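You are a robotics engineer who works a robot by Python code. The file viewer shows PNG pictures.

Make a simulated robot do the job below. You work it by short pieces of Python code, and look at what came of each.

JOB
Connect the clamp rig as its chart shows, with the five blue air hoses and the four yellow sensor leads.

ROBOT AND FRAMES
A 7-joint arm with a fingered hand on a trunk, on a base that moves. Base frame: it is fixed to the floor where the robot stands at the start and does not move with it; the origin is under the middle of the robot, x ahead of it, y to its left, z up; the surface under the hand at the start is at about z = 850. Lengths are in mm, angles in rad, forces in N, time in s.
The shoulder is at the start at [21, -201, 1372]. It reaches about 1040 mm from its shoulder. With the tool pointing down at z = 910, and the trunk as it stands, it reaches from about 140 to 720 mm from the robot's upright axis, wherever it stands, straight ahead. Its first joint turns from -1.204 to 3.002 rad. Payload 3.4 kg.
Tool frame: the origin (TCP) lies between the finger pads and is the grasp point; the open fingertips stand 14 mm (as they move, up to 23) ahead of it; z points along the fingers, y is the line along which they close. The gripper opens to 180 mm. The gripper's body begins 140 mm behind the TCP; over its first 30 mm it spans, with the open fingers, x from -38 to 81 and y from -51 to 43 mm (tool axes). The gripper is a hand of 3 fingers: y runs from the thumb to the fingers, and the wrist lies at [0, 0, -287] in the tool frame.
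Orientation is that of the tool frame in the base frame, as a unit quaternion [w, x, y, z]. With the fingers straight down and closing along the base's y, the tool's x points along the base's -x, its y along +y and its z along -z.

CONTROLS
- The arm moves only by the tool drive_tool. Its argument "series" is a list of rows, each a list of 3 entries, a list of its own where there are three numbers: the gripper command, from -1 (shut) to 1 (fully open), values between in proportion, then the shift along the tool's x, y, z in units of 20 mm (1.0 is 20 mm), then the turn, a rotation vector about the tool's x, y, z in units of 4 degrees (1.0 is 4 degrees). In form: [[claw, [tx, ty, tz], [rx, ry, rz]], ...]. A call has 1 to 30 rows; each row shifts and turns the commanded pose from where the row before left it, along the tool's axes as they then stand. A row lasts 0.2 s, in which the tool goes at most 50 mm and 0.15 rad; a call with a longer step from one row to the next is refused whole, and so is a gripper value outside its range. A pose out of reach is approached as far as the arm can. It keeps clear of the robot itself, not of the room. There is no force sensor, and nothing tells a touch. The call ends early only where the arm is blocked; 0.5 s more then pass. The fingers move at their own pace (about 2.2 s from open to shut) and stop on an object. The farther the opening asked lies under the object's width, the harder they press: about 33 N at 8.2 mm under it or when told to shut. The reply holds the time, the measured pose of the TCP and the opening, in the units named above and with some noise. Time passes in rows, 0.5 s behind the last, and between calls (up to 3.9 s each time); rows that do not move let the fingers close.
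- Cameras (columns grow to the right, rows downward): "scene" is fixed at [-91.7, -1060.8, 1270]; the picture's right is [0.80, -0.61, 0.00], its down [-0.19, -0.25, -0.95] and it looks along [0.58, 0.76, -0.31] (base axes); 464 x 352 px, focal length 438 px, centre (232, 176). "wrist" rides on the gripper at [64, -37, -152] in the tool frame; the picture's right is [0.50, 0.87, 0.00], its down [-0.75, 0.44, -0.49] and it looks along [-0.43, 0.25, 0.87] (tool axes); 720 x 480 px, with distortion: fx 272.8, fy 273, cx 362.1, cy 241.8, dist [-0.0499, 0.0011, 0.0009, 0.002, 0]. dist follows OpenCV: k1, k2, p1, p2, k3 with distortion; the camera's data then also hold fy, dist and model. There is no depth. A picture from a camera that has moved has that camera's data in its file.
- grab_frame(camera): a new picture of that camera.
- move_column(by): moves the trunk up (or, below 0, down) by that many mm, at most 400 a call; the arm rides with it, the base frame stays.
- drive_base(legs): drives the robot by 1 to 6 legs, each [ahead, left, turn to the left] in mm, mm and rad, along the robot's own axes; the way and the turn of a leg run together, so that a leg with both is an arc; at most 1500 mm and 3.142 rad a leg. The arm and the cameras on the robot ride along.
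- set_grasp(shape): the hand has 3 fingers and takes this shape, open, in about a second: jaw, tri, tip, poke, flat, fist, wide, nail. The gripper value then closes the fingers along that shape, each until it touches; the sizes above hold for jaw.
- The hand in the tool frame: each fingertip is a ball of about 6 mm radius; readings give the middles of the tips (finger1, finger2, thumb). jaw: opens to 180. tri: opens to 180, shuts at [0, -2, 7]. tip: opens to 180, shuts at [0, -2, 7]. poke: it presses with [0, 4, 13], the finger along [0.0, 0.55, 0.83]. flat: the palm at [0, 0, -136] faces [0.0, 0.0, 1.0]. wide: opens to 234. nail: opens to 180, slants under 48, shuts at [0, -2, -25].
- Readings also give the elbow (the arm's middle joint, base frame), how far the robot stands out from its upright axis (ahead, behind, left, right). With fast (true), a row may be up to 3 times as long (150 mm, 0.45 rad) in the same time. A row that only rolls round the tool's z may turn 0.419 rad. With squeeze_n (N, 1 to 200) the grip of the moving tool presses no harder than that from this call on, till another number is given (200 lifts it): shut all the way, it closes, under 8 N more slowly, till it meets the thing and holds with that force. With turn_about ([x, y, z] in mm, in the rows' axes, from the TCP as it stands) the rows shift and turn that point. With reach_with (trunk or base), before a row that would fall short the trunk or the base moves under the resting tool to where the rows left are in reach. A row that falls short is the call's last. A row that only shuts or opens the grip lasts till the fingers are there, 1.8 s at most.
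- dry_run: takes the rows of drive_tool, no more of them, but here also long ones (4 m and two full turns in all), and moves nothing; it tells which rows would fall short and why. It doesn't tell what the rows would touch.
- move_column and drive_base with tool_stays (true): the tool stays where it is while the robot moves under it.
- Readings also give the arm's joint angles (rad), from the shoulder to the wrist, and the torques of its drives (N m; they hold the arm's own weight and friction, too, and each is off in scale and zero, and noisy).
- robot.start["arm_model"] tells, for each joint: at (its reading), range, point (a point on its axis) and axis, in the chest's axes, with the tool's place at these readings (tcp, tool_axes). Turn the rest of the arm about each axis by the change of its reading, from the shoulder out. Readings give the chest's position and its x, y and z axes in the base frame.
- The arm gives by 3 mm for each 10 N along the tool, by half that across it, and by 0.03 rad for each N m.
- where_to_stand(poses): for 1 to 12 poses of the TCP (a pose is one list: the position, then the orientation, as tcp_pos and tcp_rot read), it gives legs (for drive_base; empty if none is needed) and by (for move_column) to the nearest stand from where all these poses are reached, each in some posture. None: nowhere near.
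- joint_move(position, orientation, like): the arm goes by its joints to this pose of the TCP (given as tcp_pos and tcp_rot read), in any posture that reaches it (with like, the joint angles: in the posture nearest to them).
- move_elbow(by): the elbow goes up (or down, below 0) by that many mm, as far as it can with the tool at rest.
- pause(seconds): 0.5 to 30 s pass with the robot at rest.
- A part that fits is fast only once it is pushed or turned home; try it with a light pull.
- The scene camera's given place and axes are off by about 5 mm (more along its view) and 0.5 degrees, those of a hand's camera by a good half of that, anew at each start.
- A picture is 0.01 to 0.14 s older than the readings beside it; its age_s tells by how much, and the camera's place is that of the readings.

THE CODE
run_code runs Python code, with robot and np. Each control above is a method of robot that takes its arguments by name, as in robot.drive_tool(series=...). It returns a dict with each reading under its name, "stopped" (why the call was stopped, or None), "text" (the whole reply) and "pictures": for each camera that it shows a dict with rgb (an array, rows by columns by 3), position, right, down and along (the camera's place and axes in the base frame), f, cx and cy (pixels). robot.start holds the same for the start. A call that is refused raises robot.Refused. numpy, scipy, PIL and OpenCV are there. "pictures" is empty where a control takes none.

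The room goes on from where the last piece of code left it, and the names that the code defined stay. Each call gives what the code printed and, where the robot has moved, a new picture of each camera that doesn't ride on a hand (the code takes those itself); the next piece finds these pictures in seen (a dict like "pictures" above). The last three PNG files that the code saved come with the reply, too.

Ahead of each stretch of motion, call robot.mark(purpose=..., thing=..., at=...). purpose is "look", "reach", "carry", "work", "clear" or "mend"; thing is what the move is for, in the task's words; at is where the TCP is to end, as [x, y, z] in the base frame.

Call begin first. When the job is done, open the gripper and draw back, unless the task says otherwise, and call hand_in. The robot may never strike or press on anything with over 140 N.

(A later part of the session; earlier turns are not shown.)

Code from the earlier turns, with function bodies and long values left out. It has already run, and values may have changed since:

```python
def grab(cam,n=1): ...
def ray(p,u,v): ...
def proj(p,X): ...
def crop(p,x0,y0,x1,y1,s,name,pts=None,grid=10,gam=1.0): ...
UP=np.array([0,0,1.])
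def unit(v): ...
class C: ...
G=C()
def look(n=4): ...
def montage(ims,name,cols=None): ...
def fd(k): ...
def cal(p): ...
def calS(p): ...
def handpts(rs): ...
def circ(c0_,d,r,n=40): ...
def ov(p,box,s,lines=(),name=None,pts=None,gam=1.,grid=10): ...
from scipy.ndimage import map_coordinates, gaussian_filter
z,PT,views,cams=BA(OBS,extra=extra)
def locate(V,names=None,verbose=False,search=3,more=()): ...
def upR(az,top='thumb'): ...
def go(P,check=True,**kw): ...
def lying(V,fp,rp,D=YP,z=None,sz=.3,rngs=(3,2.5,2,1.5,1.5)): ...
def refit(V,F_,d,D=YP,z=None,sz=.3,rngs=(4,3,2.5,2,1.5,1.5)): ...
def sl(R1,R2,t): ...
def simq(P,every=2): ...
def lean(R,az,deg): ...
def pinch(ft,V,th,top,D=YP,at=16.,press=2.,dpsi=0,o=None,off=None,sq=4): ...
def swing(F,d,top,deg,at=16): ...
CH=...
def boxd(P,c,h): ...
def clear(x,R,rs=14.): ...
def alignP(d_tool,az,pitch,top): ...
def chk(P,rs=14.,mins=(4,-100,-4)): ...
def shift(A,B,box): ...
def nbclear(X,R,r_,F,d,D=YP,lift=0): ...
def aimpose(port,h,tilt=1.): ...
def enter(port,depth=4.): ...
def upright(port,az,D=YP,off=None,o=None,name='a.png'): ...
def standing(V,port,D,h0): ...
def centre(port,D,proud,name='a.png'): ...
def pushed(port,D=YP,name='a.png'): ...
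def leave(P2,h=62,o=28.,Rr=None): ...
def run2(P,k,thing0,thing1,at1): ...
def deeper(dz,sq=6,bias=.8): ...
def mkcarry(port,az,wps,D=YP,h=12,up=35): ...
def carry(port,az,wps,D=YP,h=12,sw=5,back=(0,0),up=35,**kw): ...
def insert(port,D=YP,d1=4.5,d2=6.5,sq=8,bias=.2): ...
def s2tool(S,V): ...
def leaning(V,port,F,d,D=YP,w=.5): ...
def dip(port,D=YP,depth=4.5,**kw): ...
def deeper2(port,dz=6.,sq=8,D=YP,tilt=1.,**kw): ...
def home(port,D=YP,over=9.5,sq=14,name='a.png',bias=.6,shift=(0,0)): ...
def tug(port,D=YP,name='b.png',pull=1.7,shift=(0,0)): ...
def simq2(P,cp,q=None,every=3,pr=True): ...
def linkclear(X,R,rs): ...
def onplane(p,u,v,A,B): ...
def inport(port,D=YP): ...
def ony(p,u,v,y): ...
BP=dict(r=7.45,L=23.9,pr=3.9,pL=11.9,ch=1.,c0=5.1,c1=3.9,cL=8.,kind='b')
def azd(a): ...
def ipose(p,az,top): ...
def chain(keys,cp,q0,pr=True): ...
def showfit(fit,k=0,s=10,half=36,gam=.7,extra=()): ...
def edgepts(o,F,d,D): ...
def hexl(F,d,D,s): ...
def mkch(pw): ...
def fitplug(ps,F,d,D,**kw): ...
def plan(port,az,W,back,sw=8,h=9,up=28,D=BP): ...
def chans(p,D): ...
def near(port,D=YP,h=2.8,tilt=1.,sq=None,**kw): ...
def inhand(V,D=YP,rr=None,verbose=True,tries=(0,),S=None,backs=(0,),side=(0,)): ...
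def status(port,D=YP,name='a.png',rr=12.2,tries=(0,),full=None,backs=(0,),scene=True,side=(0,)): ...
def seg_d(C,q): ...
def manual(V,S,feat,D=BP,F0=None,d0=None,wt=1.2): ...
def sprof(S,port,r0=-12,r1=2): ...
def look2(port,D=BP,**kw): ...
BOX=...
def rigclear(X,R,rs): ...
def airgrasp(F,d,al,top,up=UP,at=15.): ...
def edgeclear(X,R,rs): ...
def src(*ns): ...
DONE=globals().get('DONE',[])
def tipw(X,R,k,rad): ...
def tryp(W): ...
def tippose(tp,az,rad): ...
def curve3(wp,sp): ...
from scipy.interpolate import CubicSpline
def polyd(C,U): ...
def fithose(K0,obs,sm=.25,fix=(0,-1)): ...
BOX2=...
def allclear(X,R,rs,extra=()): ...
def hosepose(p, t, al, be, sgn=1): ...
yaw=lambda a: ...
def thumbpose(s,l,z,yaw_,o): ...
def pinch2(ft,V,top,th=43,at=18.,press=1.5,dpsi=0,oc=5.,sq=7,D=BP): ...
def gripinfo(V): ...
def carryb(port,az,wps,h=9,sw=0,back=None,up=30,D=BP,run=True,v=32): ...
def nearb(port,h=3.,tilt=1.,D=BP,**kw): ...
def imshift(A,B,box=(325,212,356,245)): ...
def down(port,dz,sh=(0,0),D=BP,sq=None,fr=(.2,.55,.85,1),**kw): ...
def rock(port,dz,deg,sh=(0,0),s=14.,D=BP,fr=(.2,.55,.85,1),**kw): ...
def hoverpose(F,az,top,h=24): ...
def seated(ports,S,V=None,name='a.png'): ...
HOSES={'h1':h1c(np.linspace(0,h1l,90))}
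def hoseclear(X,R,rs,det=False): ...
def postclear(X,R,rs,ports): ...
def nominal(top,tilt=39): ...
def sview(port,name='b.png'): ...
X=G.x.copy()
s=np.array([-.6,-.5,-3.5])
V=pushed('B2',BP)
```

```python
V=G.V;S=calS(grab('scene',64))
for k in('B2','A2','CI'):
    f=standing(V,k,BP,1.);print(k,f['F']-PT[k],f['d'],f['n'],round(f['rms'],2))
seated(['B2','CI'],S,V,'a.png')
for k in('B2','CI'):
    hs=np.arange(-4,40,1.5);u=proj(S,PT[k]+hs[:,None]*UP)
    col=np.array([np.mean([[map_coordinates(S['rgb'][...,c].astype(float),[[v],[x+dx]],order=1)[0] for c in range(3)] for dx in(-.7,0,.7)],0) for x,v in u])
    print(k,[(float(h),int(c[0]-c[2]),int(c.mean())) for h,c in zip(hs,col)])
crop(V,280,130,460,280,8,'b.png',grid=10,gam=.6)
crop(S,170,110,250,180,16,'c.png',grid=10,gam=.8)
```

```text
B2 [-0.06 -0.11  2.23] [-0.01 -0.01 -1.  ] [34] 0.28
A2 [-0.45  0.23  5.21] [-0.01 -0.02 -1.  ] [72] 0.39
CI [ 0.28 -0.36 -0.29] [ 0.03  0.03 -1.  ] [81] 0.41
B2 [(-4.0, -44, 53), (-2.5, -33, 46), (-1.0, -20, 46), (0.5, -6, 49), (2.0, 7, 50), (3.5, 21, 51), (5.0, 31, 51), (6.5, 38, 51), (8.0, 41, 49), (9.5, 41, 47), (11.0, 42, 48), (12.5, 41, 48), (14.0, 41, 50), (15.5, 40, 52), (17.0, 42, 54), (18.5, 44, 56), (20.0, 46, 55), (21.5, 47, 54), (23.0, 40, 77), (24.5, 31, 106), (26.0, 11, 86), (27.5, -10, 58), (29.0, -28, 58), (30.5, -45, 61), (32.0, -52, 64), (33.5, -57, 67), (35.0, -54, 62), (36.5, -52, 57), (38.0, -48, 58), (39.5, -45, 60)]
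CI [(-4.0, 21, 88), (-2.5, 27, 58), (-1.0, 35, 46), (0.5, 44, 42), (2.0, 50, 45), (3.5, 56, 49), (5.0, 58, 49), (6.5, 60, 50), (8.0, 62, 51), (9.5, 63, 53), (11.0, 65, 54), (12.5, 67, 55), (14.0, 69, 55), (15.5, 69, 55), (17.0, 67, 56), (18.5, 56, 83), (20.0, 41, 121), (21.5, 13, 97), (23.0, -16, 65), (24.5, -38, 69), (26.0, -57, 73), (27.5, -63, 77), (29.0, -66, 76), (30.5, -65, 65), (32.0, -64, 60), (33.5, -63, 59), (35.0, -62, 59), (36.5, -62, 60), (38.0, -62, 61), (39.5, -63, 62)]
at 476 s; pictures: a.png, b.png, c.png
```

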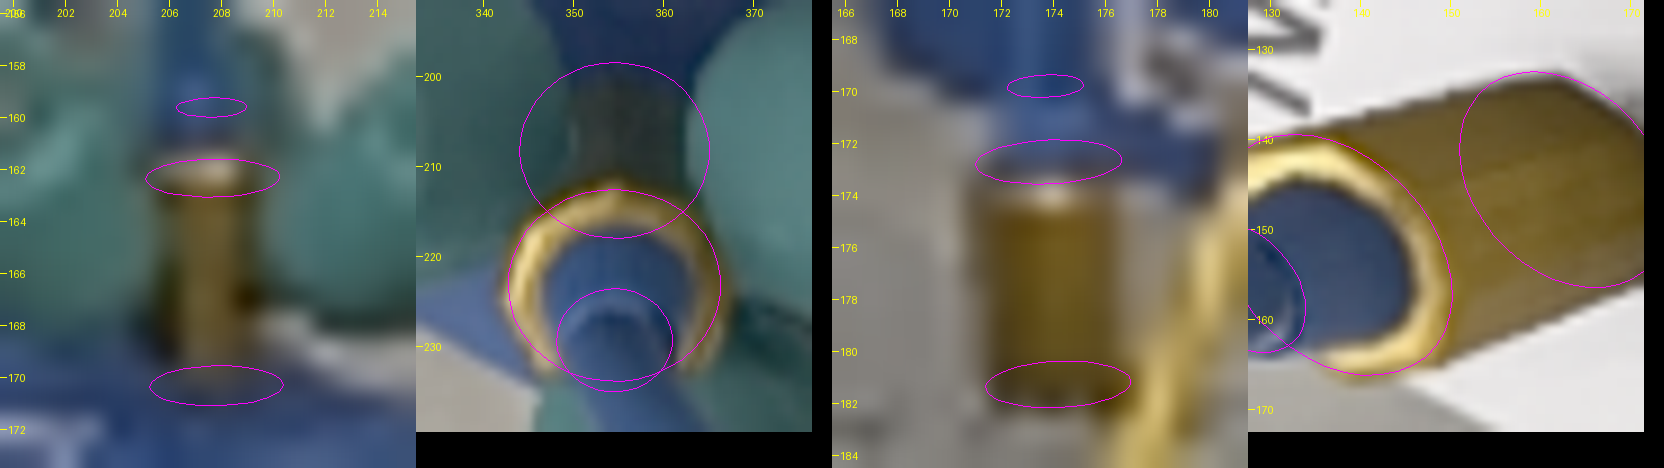

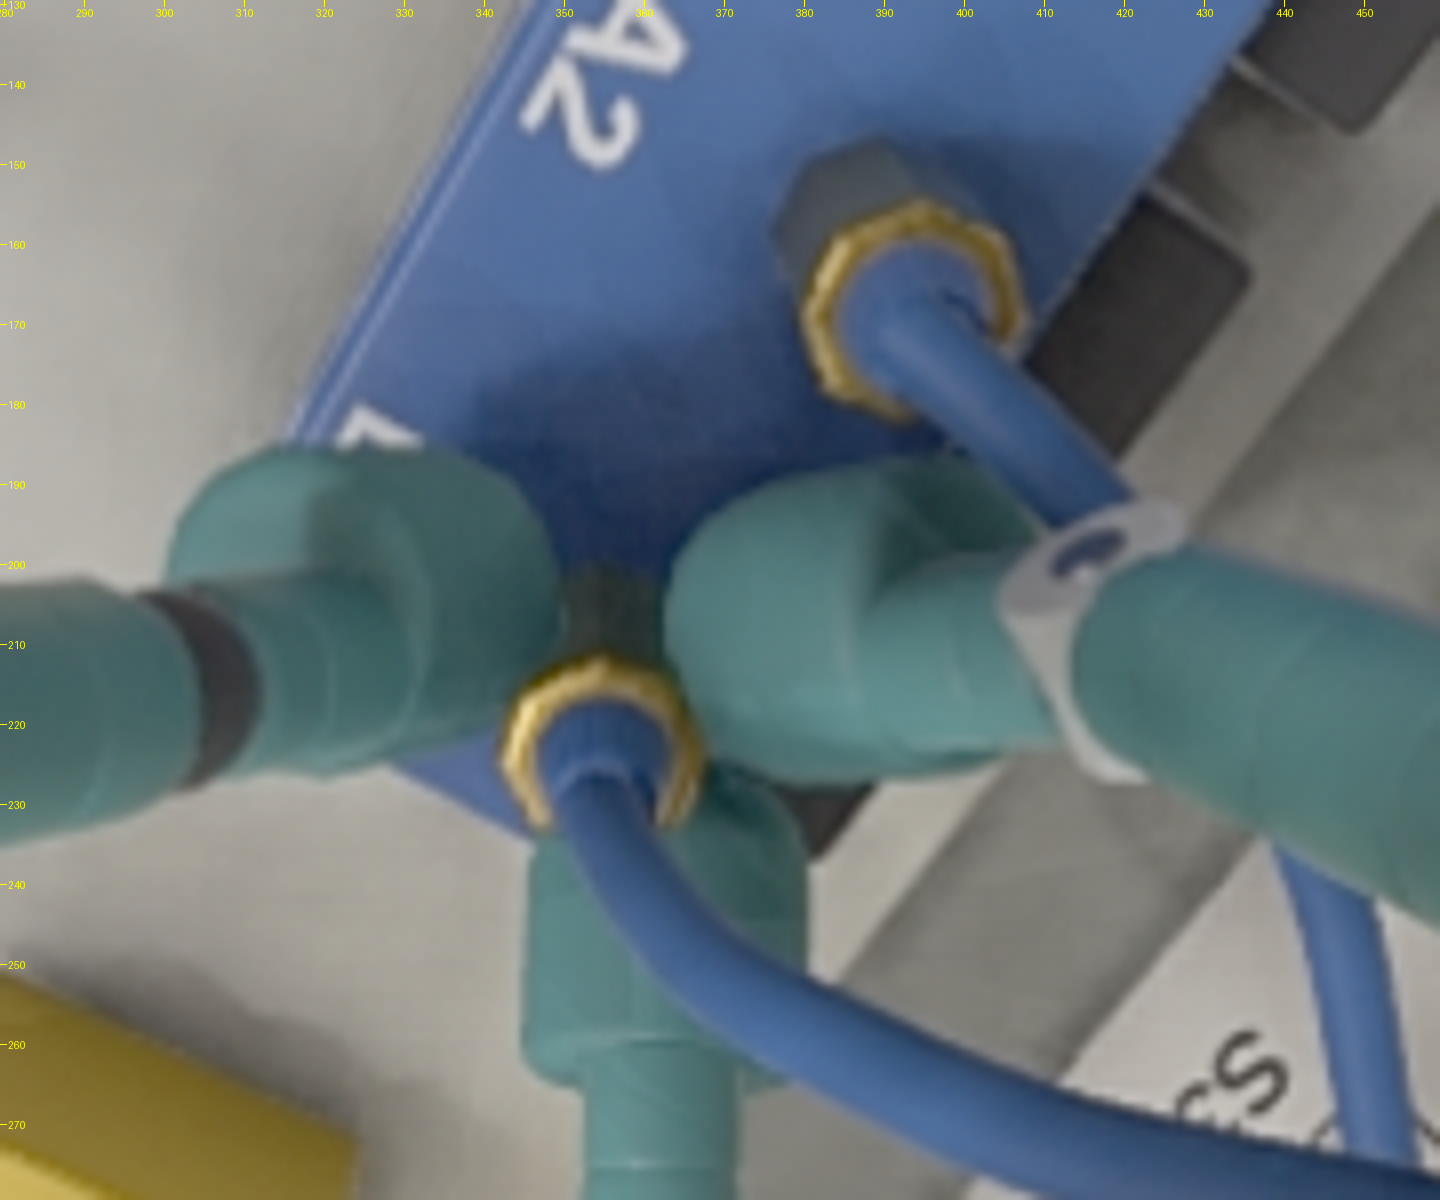

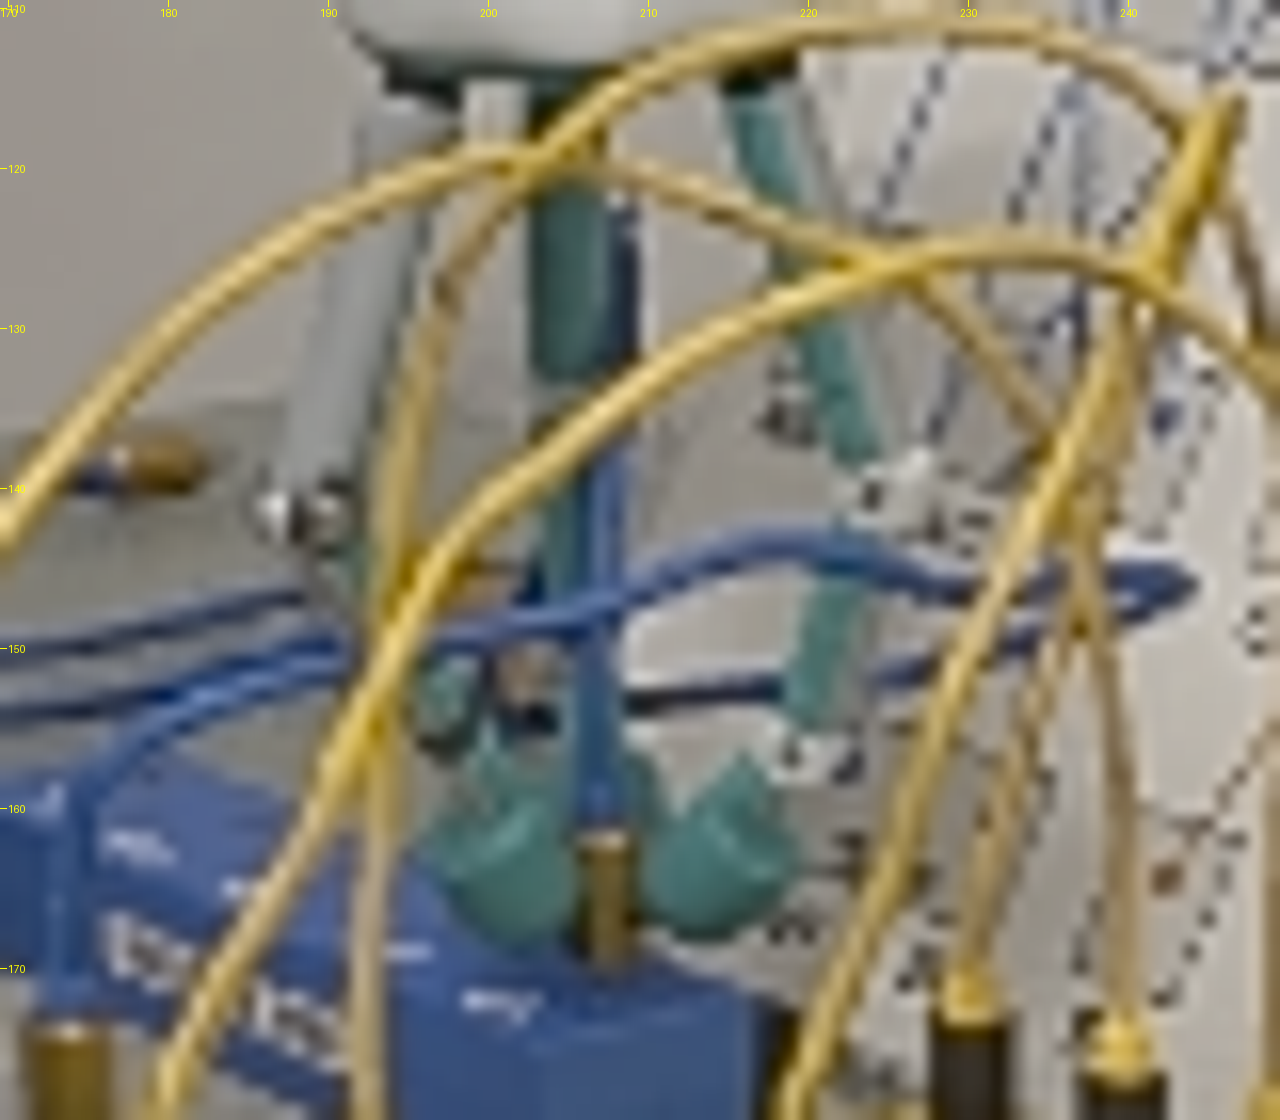

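```python
V=locate(cal(look(12)))
ims=[]
for h in(0,5):
    k='A2';L=[circ(PT[k]+UP*h,UP,7.3),circ(PT[k]+UP*(23.7+h),UP,7.3),circ(PT[k]+UP*(31.7+h),UP,3.8),circ(PT[k]+UP*(23.7+h),UP,5.27)]
    u=proj(V,PT[k]+UP*12)[0].round();ims.append(ov(V,(u[0]-22,u[1]-24,u[0]+22,u[1]+28),15,L,gam=.6))
montage(ims,'a.png')
print({k:PT[k] for k in('B2','A2','B1','A1','CI','CO')})
f=standing(V,'A2',BP,0.);print(f['F']-PT['A2'],f['d'],f['sd']);montage([showfit(f,s=12,half=30)],'b.png')
```

```text
locate ['B1', 'A1'] rms px 0.08 tool-cmd [ 3.77  5.4  13.12] [ 0.48 -1.28 -0.12]
{'B2': array([559.5, -71.2, 896.9]), 'A2': array([558.75, -31.  , 896.9 ]), 'B1': array([558. ,   9.2, 896.9]), 'A1': array([557.25,  49.35, 896.9 ]), 'CI': array([434.66, -98.91, 896.99]), 'CO': array([432.95, -18.34, 896.98])}
[-0.55  0.36  5.83] [-0.01 -0.02 -1.  ] [0.18 0.15 0.93 0.01 0.  ]
at 476 s; pictures: a.png, b.png
```

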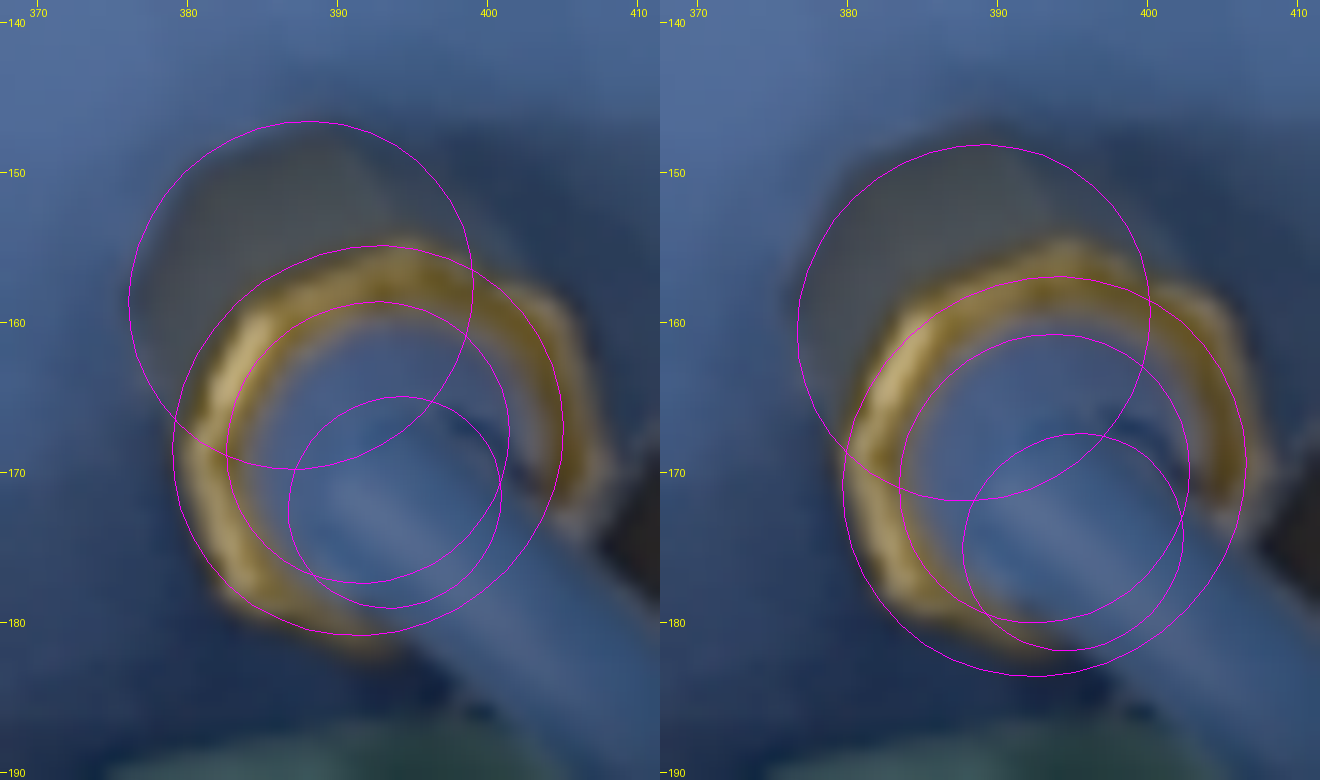

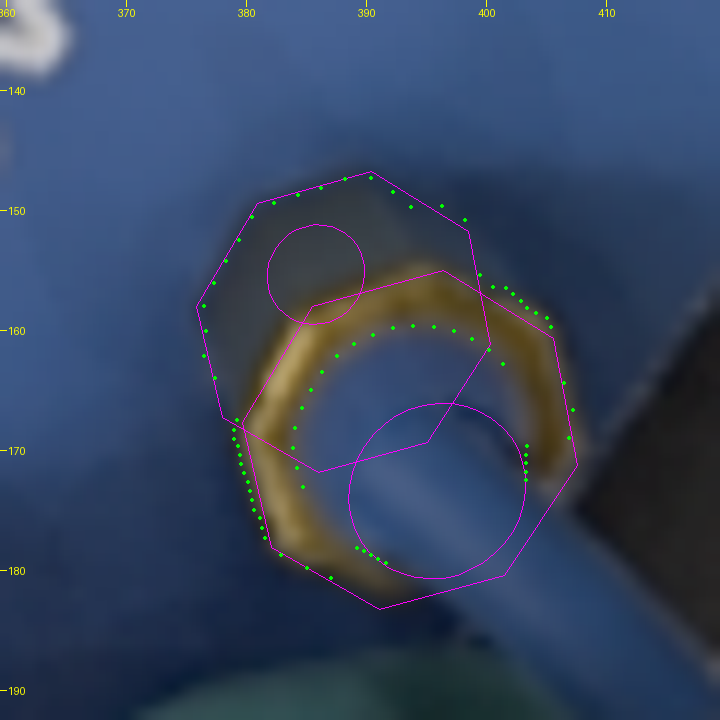

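```python
S=calS(grab('scene',32));V=G.V;x,R=V['tool']
Uw=[(392,171),(405,185),(415,197),(443,240),(452,280),(457,310),(452,345),(438,372),(410,397),(380,410),(335,417),(280,405),(240,402),(217,393),(140,308),(100,243),(82,190),(90,168),(120,152)]
Us=np.array([(200,155),(209,153.5),(218,152.6),(226,151.5),(234,149),(241,147),(243.5,146),(240,145.3),(230,146),(224,145),(219,143.3),(213,144.8),(207,147.7),(197,149.3),(188,150.5),(180,153.5),(175,157.5),(173.7,162),(173.7,170)])
H=handpts(11.);Pw=H[:,:3]@R.T+x
for u in Uw:
    d=ray(V,*u);t=np.arange(60,330,1.);Q=np.array(V['position'])+t[:,None]*d;e=polyd(Us,proj(S,Q))
    i=[j for j in range(1,len(t)-1) if abs(e[j])<=abs(e[j-1]) and abs(e[j])<=abs(e[j+1]) and abs(e[j])<1.5]
    print(u,[(Q[j].round().tolist(),round(float((np.linalg.norm(Pw-Q[j],axis=1)-H[:,3]).min()-3),1),int((np.linalg.norm(Pw-Q[j],axis=1)-H[:,3]).argmin())) for j in i])
print(postclear(x,R,11.,['A2']))
r=robot.grab_frame(camera='wrist');print({k:v for k,v in r.items() if k not in('pictures','text')})
```

```text
(392, 171) [([552.0, -28.0, 951.0], 16.2, 25), ([557.0, -30.0, 933.0], 10.7, 32)]
(405, 185) [([560.0, -29.0, 951.0], 7.4, 25), ([566.0, -33.0, 934.0], 1.6, 31)]
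(415, 197) [([568.0, -32.0, 951.0], -0.4, 25), ([575.0, -35.0, 934.0], -3.5, 30)]
(443, 240) [([591.0, -40.0, 957.0], 5.8, 23), ([605.0, -46.0, 936.0], 21.0, 29)]
(452, 280) [([606.0, -53.0, 965.0], 25.8, 22), ([626.0, -64.0, 940.0], 46.8, 29)]
(457, 310) [([628.0, -70.0, 959.0], 47.3, 65), ([640.0, -77.0, 946.0], 54.5, 67)]
(452, 345) [([644.0, -92.0, 961.0], 51.9, 63), ([651.0, -97.0, 955.0], 58.8, 63)]
(438, 372) [([652.0, -115.0, 963.0], 57.9, 60)]
(410, 397) []
(380, 410) []
(335, 417) [([604.0, -165.0, 982.0], 42.2, 55), ([606.0, -169.0, 980.0], 47.0, 55)]
(280, 405) [([567.0, -163.0, 986.0], 41.5, 55), ([571.0, -176.0, 979.0], 53.1, 55)]
(240, 402) [([545.0, -158.0, 994.0], 50.2, 55), ([549.0, -184.0, 980.0], 68.9, 55)]
(217, 393) [([532.0, -155.0, 995.0], 57.6, 54), ([535.0, -184.0, 979.0], 77.1, 55)]
(140, 308) [([484.0, -133.0, 983.0], 53.2, 97)]
(100, 243) [([459.0, -113.0, 976.0], 51.1, 97)]
(82, 190) [([441.0, -102.0, 964.0], 64.4, 97), ([421.0, -125.0, 937.0], 99.7, 103)]
(90, 168) [([433.0, -100.0, 951.0], 74.6, 101)]
(120, 152) [([442.0, -87.0, 946.0], 65.0, 103)]
[8]
{'stopped': None, 'taken': ''}
at 476 s; pictures: none, as the robot has not moved
```

```python
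X=G.x.copy();s=np.array([4.2,1.6,1.8])
r=go([(X+s*t,G.R,0.) for t in(.25,.5,.75,1)],squeeze_n=16)
V=pushed('B2',BP);print(V['tips']);print({k:v for k,v in r.items() if 'torq' in k})
```

```text
t 476.8 stop None tcp [561.4 -70.  918.4] err [1.38 2.73 7.6 ] rot err [ 0.48 -1.08 -0.08] open 14.1
  tips [[7.5, 5.9, 5.9], [-6.7, 7.7, 6.2], [0.0, -12.1, 5.8]] q [1.194, 0.951, -1.571, 1.127, 1.501, -1.189, 0.147]
locate ['B1', 'A1'] rms px 0.07 tool-cmd [0.91 3.79 9.11] [ 0.41 -0.8  -0.12]
tcp-port [ 1.43  2.25 23.01] hand sank 7.9 (was proud 6.5), force about 25 N | fit [-0.06 -0.08  0.5 ] [-0.04 -0.02 -1.  ]
[[  7.5   5.9   5.9]
 [ -6.7   7.7   6.2]
 [  0.  -12.1   5.8]]
{'joint torques': [11.71, 3.78, 2.55, 0.34, 0.19, -0.68, -0.13]}
at 477 s; pictures: scene, a.png
```

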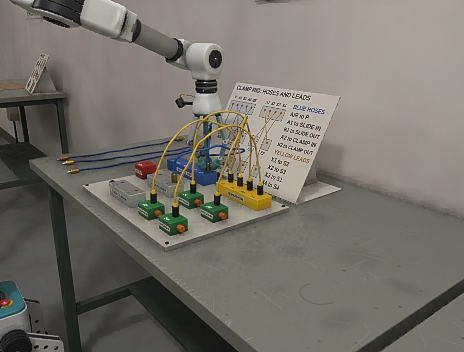

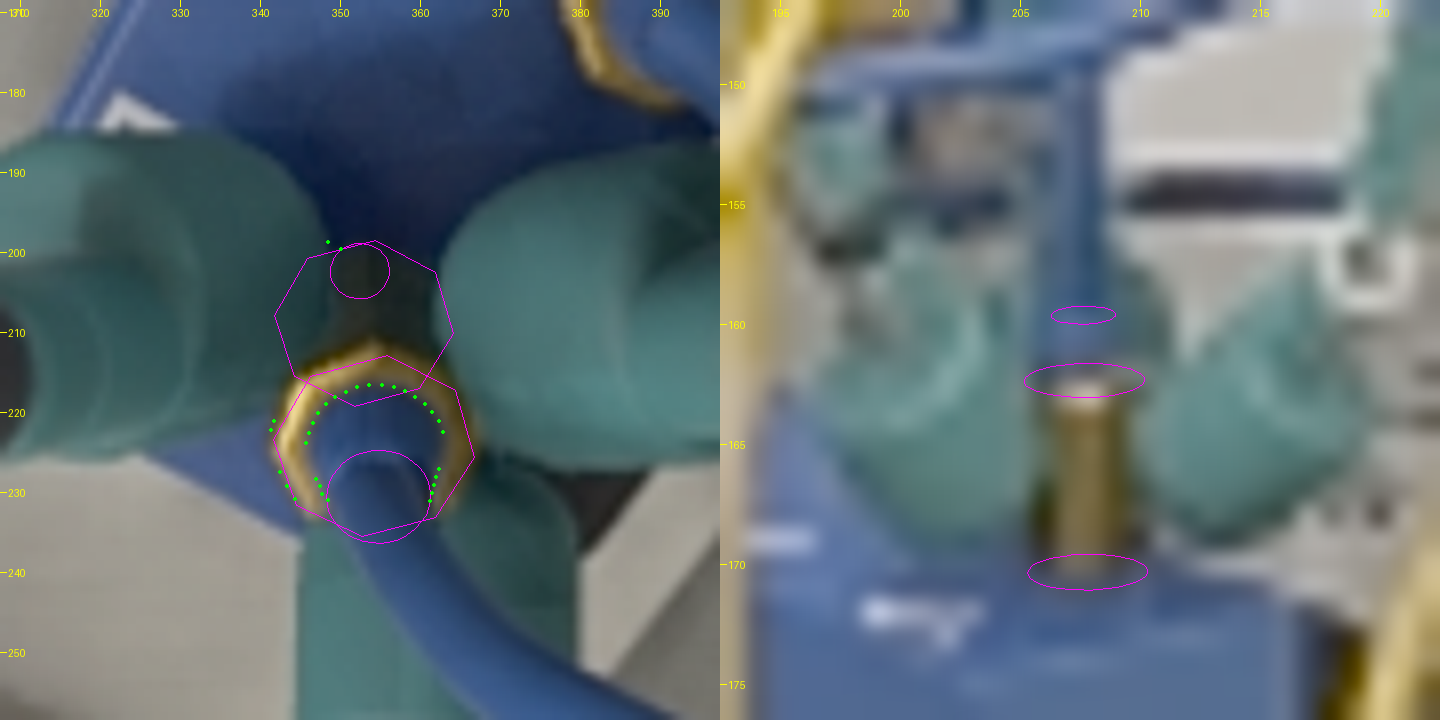

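```python
go([(G.x+np.array([1.5,1.0,0]),G.R,0.)],squeeze_n=14)
G.V['tool']=(G.V['tool'][0],G.V['tool'][1])
tug('B2',BP,pull=1.9,shift=(.5,.3));seated(['B2','CI'],calS(grab('scene',48)),G.V,'a.png')
```

```text
t 477.6 stop None tcp [561.6 -69.7 919.3] err [0.08 2.03 8.5 ] rot err [ 0.39 -0.67 -0.  ] open 14.3
  tips [[7.5, 5.9, 5.9], [-7.3, 7.9, 5.9], [0.0, -12.1, 5.8]] q [1.194, 0.946, -1.571, 1.124, 1.501, -1.19, 0.147]
t 478.8 stop None tcp [561.5 -70.9 919.7] err [-0.52  0.53 -2.33] rot err [ 0.38 -0.51 -0.08] open 14.1
  tips [[7.5, 5.9, 5.9], [-7.3, 7.9, 5.9], [0.0, -12.1, 5.8]] q [1.223, 0.958, -1.609, 1.152, 1.515, -1.19, 0.166]
locate ['B1', 'A1'] rms px 0.05 tool-cmd [-0.83  2.81 -1.01] [ 0.49 -0.44 -0.15]
tcp-port [ 1.68  2.57 24.12] hand sank 6.8 (was proud 6.5), force about -9 N | fit [-0.08 -0.1  -0.7 ] [-0.06 -0.02 -1.  ]
rose by 1.1 under the pull
at 479 s; pictures: scene, b.png, a.png
```

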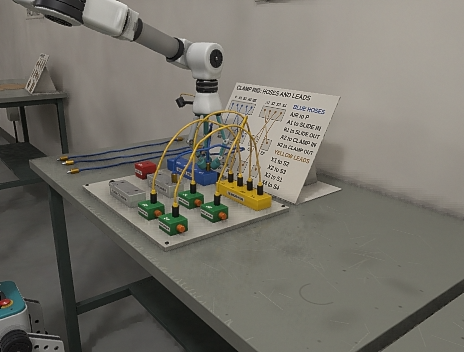

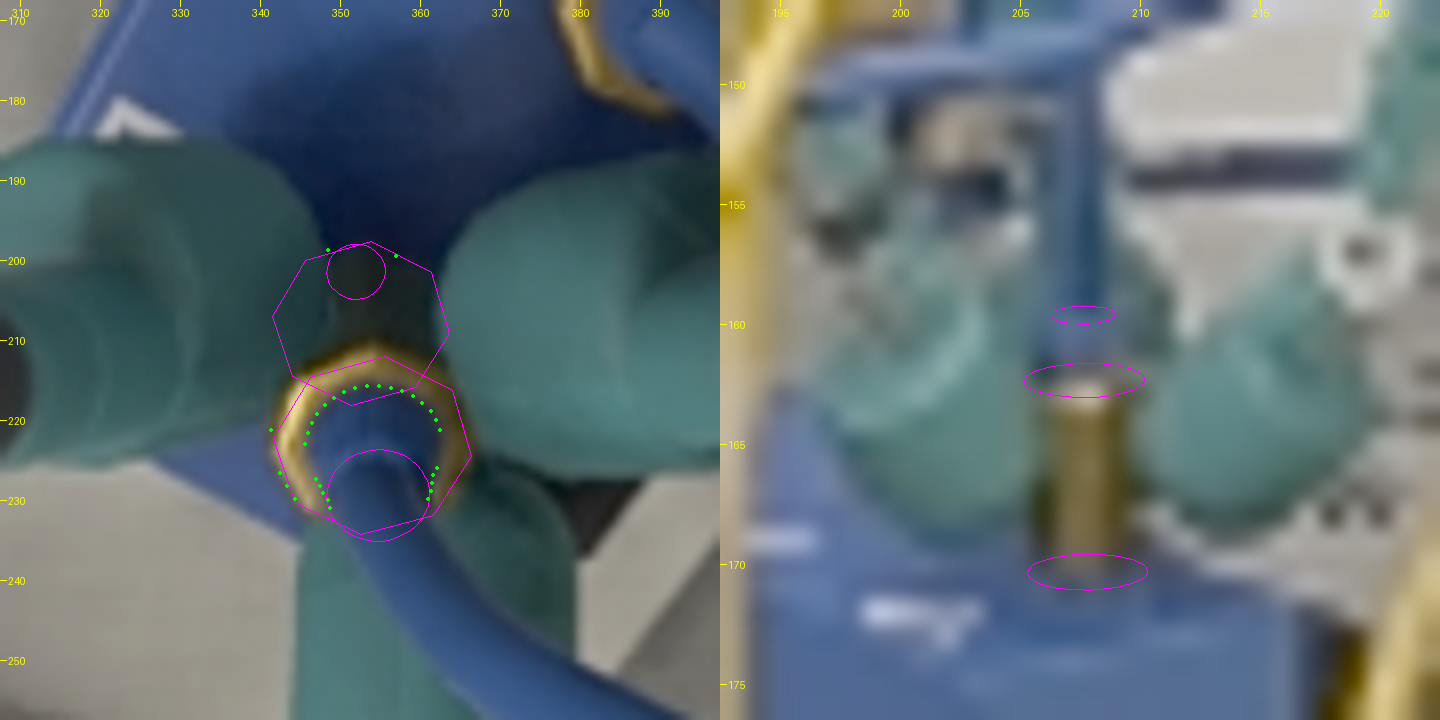

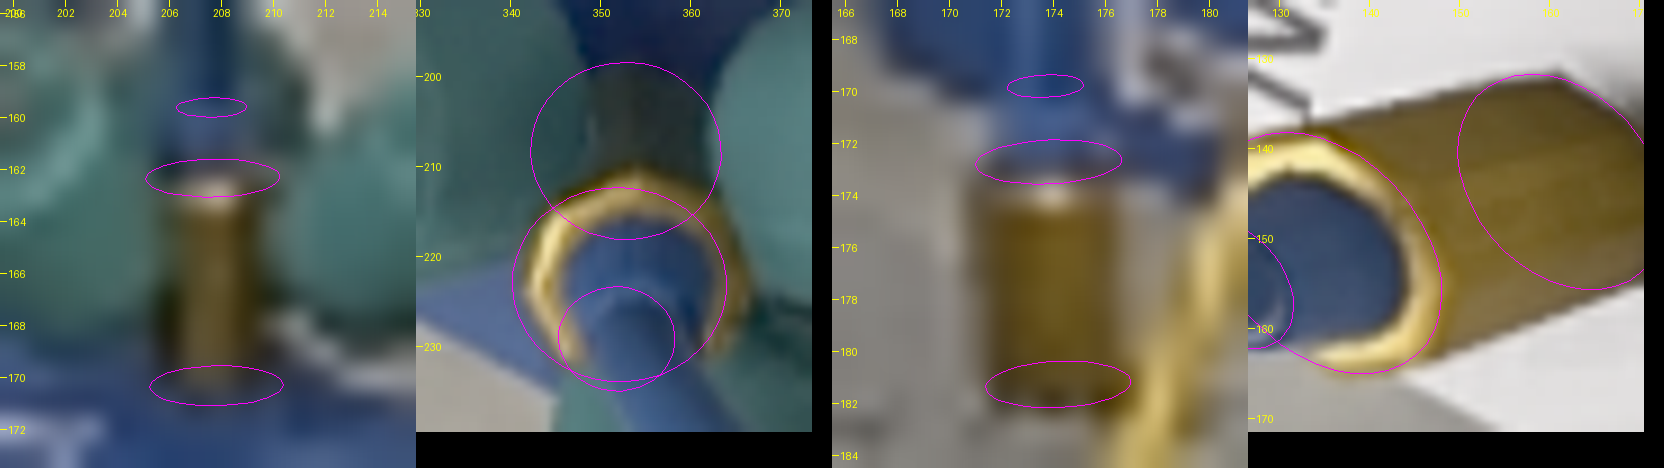

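```python
DONE.append('B2');print(DONE)
V=G.V;S=calS(grab('scene',32));crop(V,0,0,720,480,2,'a.png',grid=50);crop(S,140,90,280,190,10,'b.png',grid=10,gam=.8)
x,R=V['tool']
for k in('f1','f2','thumb'):d=R@fd(k);print(k,np.degrees(np.arctan2(d[1],d[0])).round())
print(V['position'],{k:(v.shape) for k,v in HOSES.items()})
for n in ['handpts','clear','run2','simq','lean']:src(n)
print(BOX,BOX2)
```

```text
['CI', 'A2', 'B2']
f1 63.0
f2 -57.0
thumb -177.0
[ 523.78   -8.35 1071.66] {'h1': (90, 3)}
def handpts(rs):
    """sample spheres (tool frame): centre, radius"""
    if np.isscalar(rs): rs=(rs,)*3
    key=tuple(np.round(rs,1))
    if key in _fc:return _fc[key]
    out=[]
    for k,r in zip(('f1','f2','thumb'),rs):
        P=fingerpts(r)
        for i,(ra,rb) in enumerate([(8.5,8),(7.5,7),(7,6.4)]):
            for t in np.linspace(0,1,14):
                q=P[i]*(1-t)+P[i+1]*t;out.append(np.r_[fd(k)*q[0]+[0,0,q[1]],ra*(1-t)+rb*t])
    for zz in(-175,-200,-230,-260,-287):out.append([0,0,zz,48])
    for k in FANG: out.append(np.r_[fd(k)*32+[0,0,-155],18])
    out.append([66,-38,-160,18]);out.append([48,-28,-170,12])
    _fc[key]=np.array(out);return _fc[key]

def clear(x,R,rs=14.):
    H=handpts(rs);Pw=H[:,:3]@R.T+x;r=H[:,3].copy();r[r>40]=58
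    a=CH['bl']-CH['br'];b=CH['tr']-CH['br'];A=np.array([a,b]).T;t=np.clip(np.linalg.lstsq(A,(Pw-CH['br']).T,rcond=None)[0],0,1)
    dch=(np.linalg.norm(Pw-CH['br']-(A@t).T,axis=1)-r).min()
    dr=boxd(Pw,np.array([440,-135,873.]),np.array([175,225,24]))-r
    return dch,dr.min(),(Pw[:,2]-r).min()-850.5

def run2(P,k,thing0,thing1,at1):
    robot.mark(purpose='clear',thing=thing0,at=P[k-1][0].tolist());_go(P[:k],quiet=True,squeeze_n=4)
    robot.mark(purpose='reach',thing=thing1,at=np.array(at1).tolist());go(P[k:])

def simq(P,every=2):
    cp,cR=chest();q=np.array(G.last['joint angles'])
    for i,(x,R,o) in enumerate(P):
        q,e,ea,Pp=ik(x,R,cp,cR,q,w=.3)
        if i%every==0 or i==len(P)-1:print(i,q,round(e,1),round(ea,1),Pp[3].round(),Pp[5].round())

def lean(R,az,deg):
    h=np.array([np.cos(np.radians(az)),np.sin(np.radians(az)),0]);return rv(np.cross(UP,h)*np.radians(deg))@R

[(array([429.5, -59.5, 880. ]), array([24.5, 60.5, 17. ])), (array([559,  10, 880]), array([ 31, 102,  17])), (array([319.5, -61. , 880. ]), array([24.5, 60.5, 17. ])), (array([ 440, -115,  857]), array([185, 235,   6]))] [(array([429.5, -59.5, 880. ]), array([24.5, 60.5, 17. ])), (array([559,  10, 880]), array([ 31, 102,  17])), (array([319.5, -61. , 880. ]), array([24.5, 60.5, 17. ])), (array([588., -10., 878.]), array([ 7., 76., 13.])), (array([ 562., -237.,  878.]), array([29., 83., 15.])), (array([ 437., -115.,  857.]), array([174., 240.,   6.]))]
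at 479 s; pictures: a.png, b.png
```

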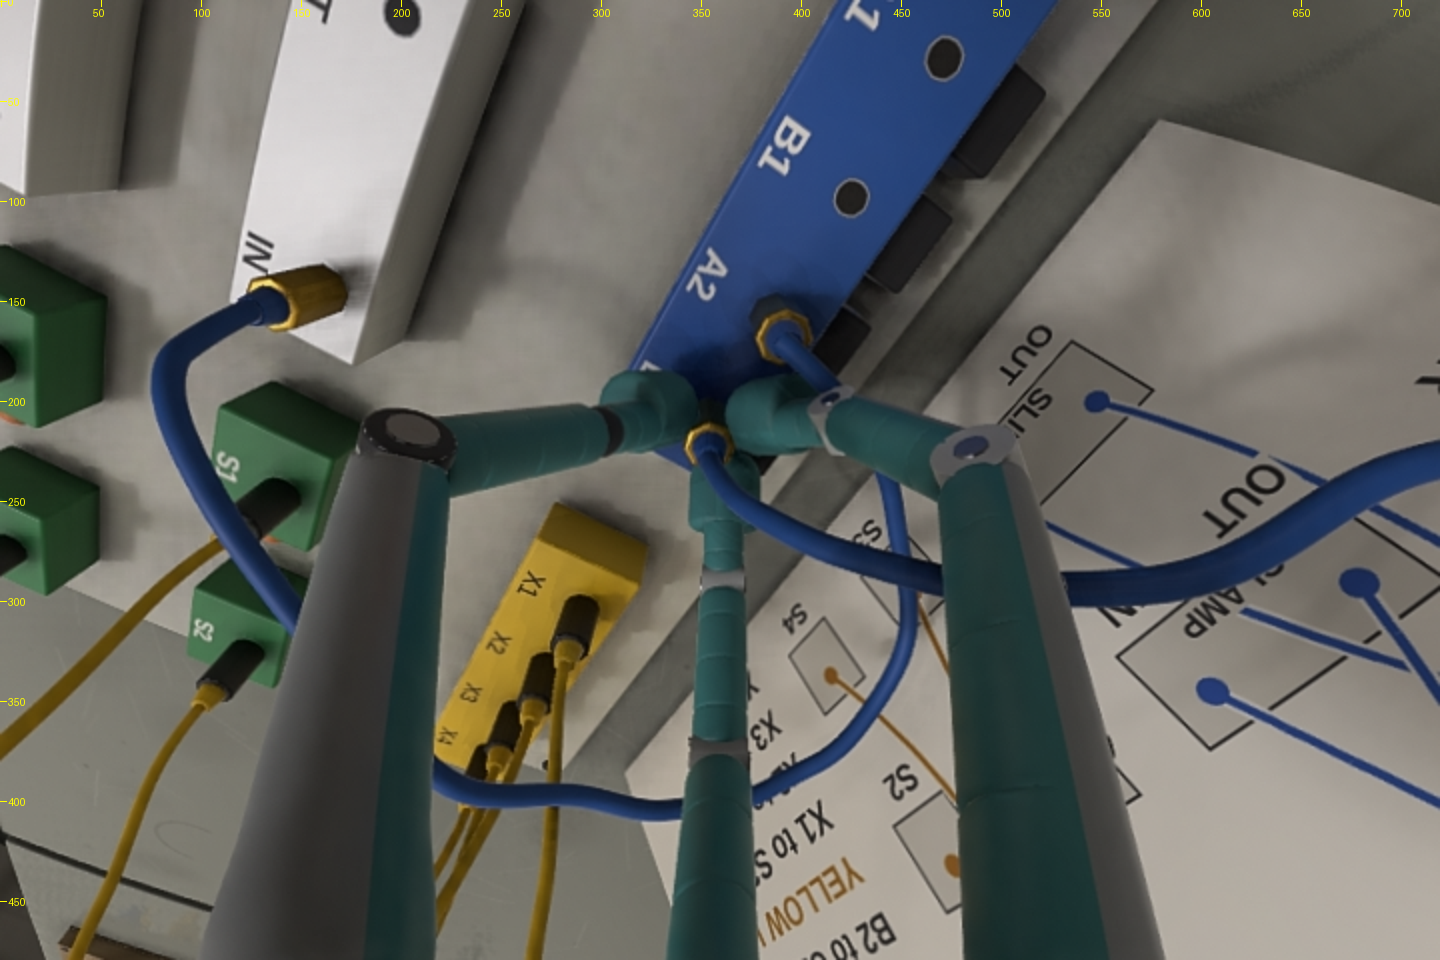

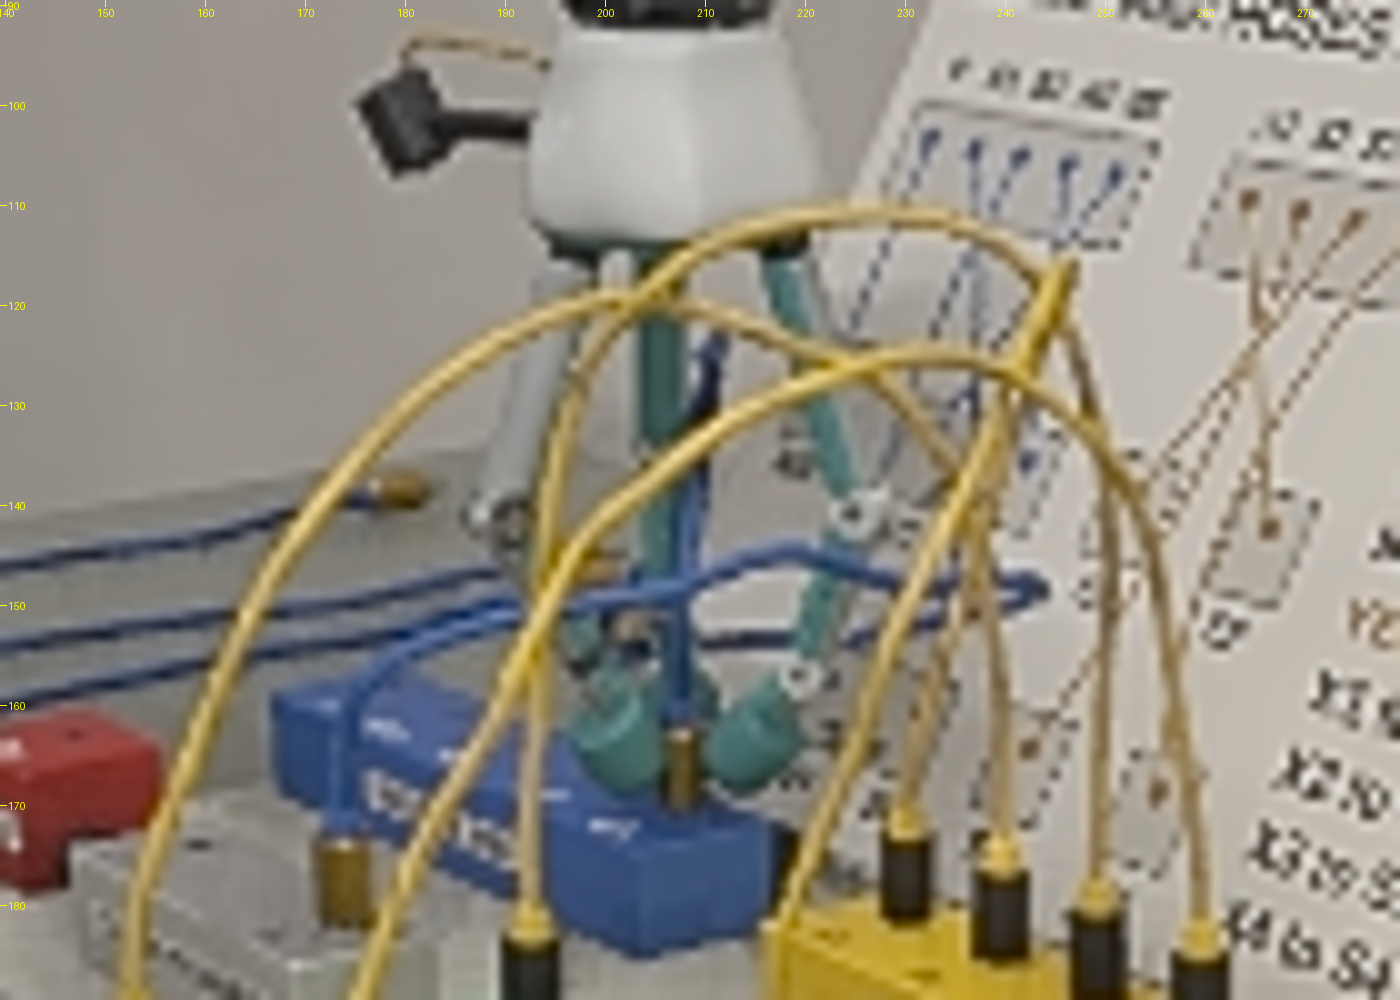

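```python
def onvplane(V,u,p0,p1):
    n=np.cross(unit(np.r_[np.array(p1[:2])-p0[:2],0]),UP);d=ray(V,*u);o=np.array(V['position']);return o+d*((np.r_[p0[:2],0]-o)@n)/(d@n)
for u in[(360,240),(380,260),(420,279),(470,290),(540,295),(600,283),(660,250),(720,230)]:
    print(u,onvplane(V,u,PT['B2']+[4,-3,0],np.array([720,228,0])).round())
print(CH)
Xh,Rh=hoverpose(np.array([736,241,0]),4,'f1');print(Xh,Rh, Xh-Rh[:,2]*150)
H2=np.array([PT['B2']+UP*32,(565,-62,980),(585,-25,1020),(615,35,1025),(650,100,990),(680,165,920),(705,238,860)]);
c=CubicSpline(np.r_[0,np.cumsum(np.linalg.norm(np.diff(H2,axis=0),axis=1))],H2);print(c.x[-1]);HOSES['h2']=c(np.linspace(0,c.x[-1],90))
```

```text
(360, 240) [565. -71. 936.]
(380, 260) [570. -62. 965.]
(420, 279) [577. -48. 990.]
(470, 290) [ 583.  -36. 1005.]
(540, 295) [ 591.  -22. 1016.]
(600, 283) [ 597.  -10. 1020.]
(660, 250) [ 604.    5. 1018.]
(720, 230) [ 610.   16. 1020.]
{'br': array([ 650.5, -331. ,  858.7]), 'tr': array([ 802., -323., 1116.]), 'foot': array([ 837.81, -327.71,  856.16]), 'bl': array([638. ,  92. , 858.5])}
[717.57 239.71 889.76] [[ 0.55  0.4   0.73]
 [ 0.54 -0.84  0.05]
 [ 0.63  0.37 -0.68]] [608.14 232.06 992.06]
457.0934354803682
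at 479 s; pictures: none, as the robot has not moved
```

```python
H2=np.array([PT['B2']+UP*32,(568,-62,968),(583,-36,1005),(605,8,1020),(645,95,985),(682,170,920),(705,232,862)]);
c=CubicSpline(np.r_[0,np.cumsum(np.linalg.norm(np.diff(H2,axis=0),axis=1))],H2);print(c.x[-1]);HOSES['h2']=c(np.linspace(0,c.x[-1],90))
R0=G.R.copy();X1=Xh-Rh[:,2]*85+UP*10
P=leave([(np.array([545,-62,1040.]),R0),(np.array([540,-10,1080.]),sl(R0,Rh,.15)),(np.array([575,130,1045.]),sl(R0,Rh,.7)),(X1,Rh)],h=60,o=31)
chk(P,21);simq(P,3)
for x_,R_,o in P:print(x_.round(),hoseclear(x_,R_,21.))
```

```text
435.9623254006472
rows 17 min clearance chart/rig/table [81.96 10.54 57.04] [0 0 0]
every row is in reach
0 [ 1.22  0.94 -1.6   1.1   1.52 -1.2   0.13] 0.0 0.0 [ 222.  -34. 1341.] [ 563.  -71. 1208.]
3 [ 1.3   1.01 -1.58  1.22  1.51 -1.3   0.17] 0.0 0.0 [ 209.  -51. 1368.] [ 563.  -71. 1269.]
6 [ 1.4   1.2  -1.52  1.63  1.51 -1.36  0.52] 0.0 0.0 [ 150.  -91. 1404.] [ 512.  -30. 1365.]
9 [ 1.3   1.29 -1.52  1.92  1.31 -1.04  1.06] 0.0 0.0 [ 116. -105. 1395.] [ 455.   28. 1336.]
12 [ 1.07  1.24 -1.51  2.03  0.75 -0.83  1.78] 0.0 0.0 [ 123.  -96. 1357.] [ 419.  105. 1275.]
15 [ 0.81  0.93 -1.4   1.8   0.22 -0.83  2.3 ] 0.0 0.0 [ 174.  -32. 1258.] [ 439.  203. 1174.]
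16 [ 0.77  0.86 -1.37  1.73  0.14 -0.83  2.36] 0.0 0.0 [ 180.  -13. 1237.] [ 446.  221. 1154.]
[562. -71. 921.] {'h1': [11, -1, 33, -7, 66], 'h2': [-8, 18, 15, 46, 77]}
[562. -71. 921.] {'h1': [11, -1, 33, -7, 66], 'h2': [-8, 18, 15, 46, 77]}
[562. -71. 942.] {'h1': [7, 4, 34, 11, 79], 'h2': [-7, 13, 10, 66, 92]}
[562. -71. 982.] {'h1': [-2, 16, 29, 47, 107], 'h2': [-7, 19, 21, 103, 125]}
[ 550.  -67. 1022.] {'h1': [5, 3, 35, 87, 144], 'h2': [17, 36, 46, 142, 166]}
[ 543.  -51. 1056.] {'h1': [34, 6, 47, 123, 181], 'h2': [43, 53, 67, 175, 201]}
[ 540.  -14. 1080.] {'h1': [76, 46, 77, 156, 220], 'h2': [64, 63, 82, 197, 229]}
[ 541.   14. 1079.] {'h1': [98, 63, 96, 165, 235], 'h2': [69, 62, 85, 197, 235]}
[ 545.   41. 1075.] {'h1': [118, 78, 114, 171, 246], 'h2': [72, 62, 88, 195, 238]}
[ 552.   65. 1068.] {'h1': [137, 91, 132, 176, 255], 'h2': [75, 63, 90, 191, 239]}
[ 560.   90. 1060.] {'h1': [156, 106, 151, 182, 264], 'h2': [77, 64, 92, 187, 239]}
[ 569.  115. 1051.] {'h1': [175, 122, 173, 189, 274], 'h2': [80, 66, 93, 182, 239]}
[ 580.  141. 1040.] {'h1': [197, 141, 196, 198, 285], 'h2': [84, 69, 96, 178, 240]}
[ 596.  167. 1023.] {'h1': [220, 157, 220, 206, 295], 'h2': [83, 67, 94, 169, 236]}
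[618. 194. 999.] {'h1': [244, 174, 245, 214, 305], 'h2': [80, 62, 89, 159, 229]}
[642. 222. 972.] {'h1': [270, 196, 274, 227, 318], 'h2': [75, 54, 82, 150, 220]}
[656. 235. 958.] {'h1': [279, 207, 290, 235, 326], 'h2': [73, 51, 77, 146, 216]}
at 479 s; pictures: scene
```

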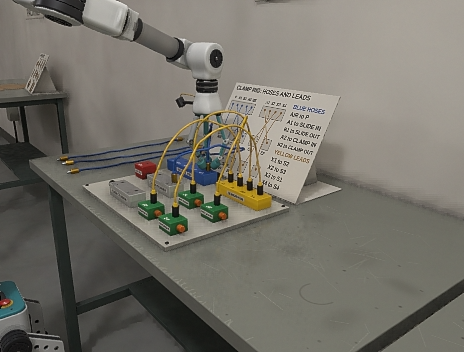

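```python
P=[(x_,R_,24. if i<3 else 31.) for i,(x_,R_,o) in enumerate(P)]
run2(P,6,'second blue air hose','far plug of the second blue air hose',Xh)
V=cal(look());crop(V,0,0,720,480,2,'a.png',grid=50);S=calS(grab('scene',16));crop(S,130,90,280,200,9,'b.png',grid=10,gam=.8)
print(V['tool'][0]-G.x)
```

```text
t 485.9 stop None tcp [655.8 236.4 960.5] err [0.24 1.03 2.77] rot err [ 0.11 -0.7  -0.15] open 32.2
  tips [[19.5, 11.1, 6.9], [-18.9, 11.0, 7.1], [-0.1, -22.3, 7.1]] q [0.826, 0.86, -1.459, 1.721, 0.108, -0.824, 2.431]
[-1.29 -0.53  2.09]
at 486 s; pictures: scene, a.png, b.png
```

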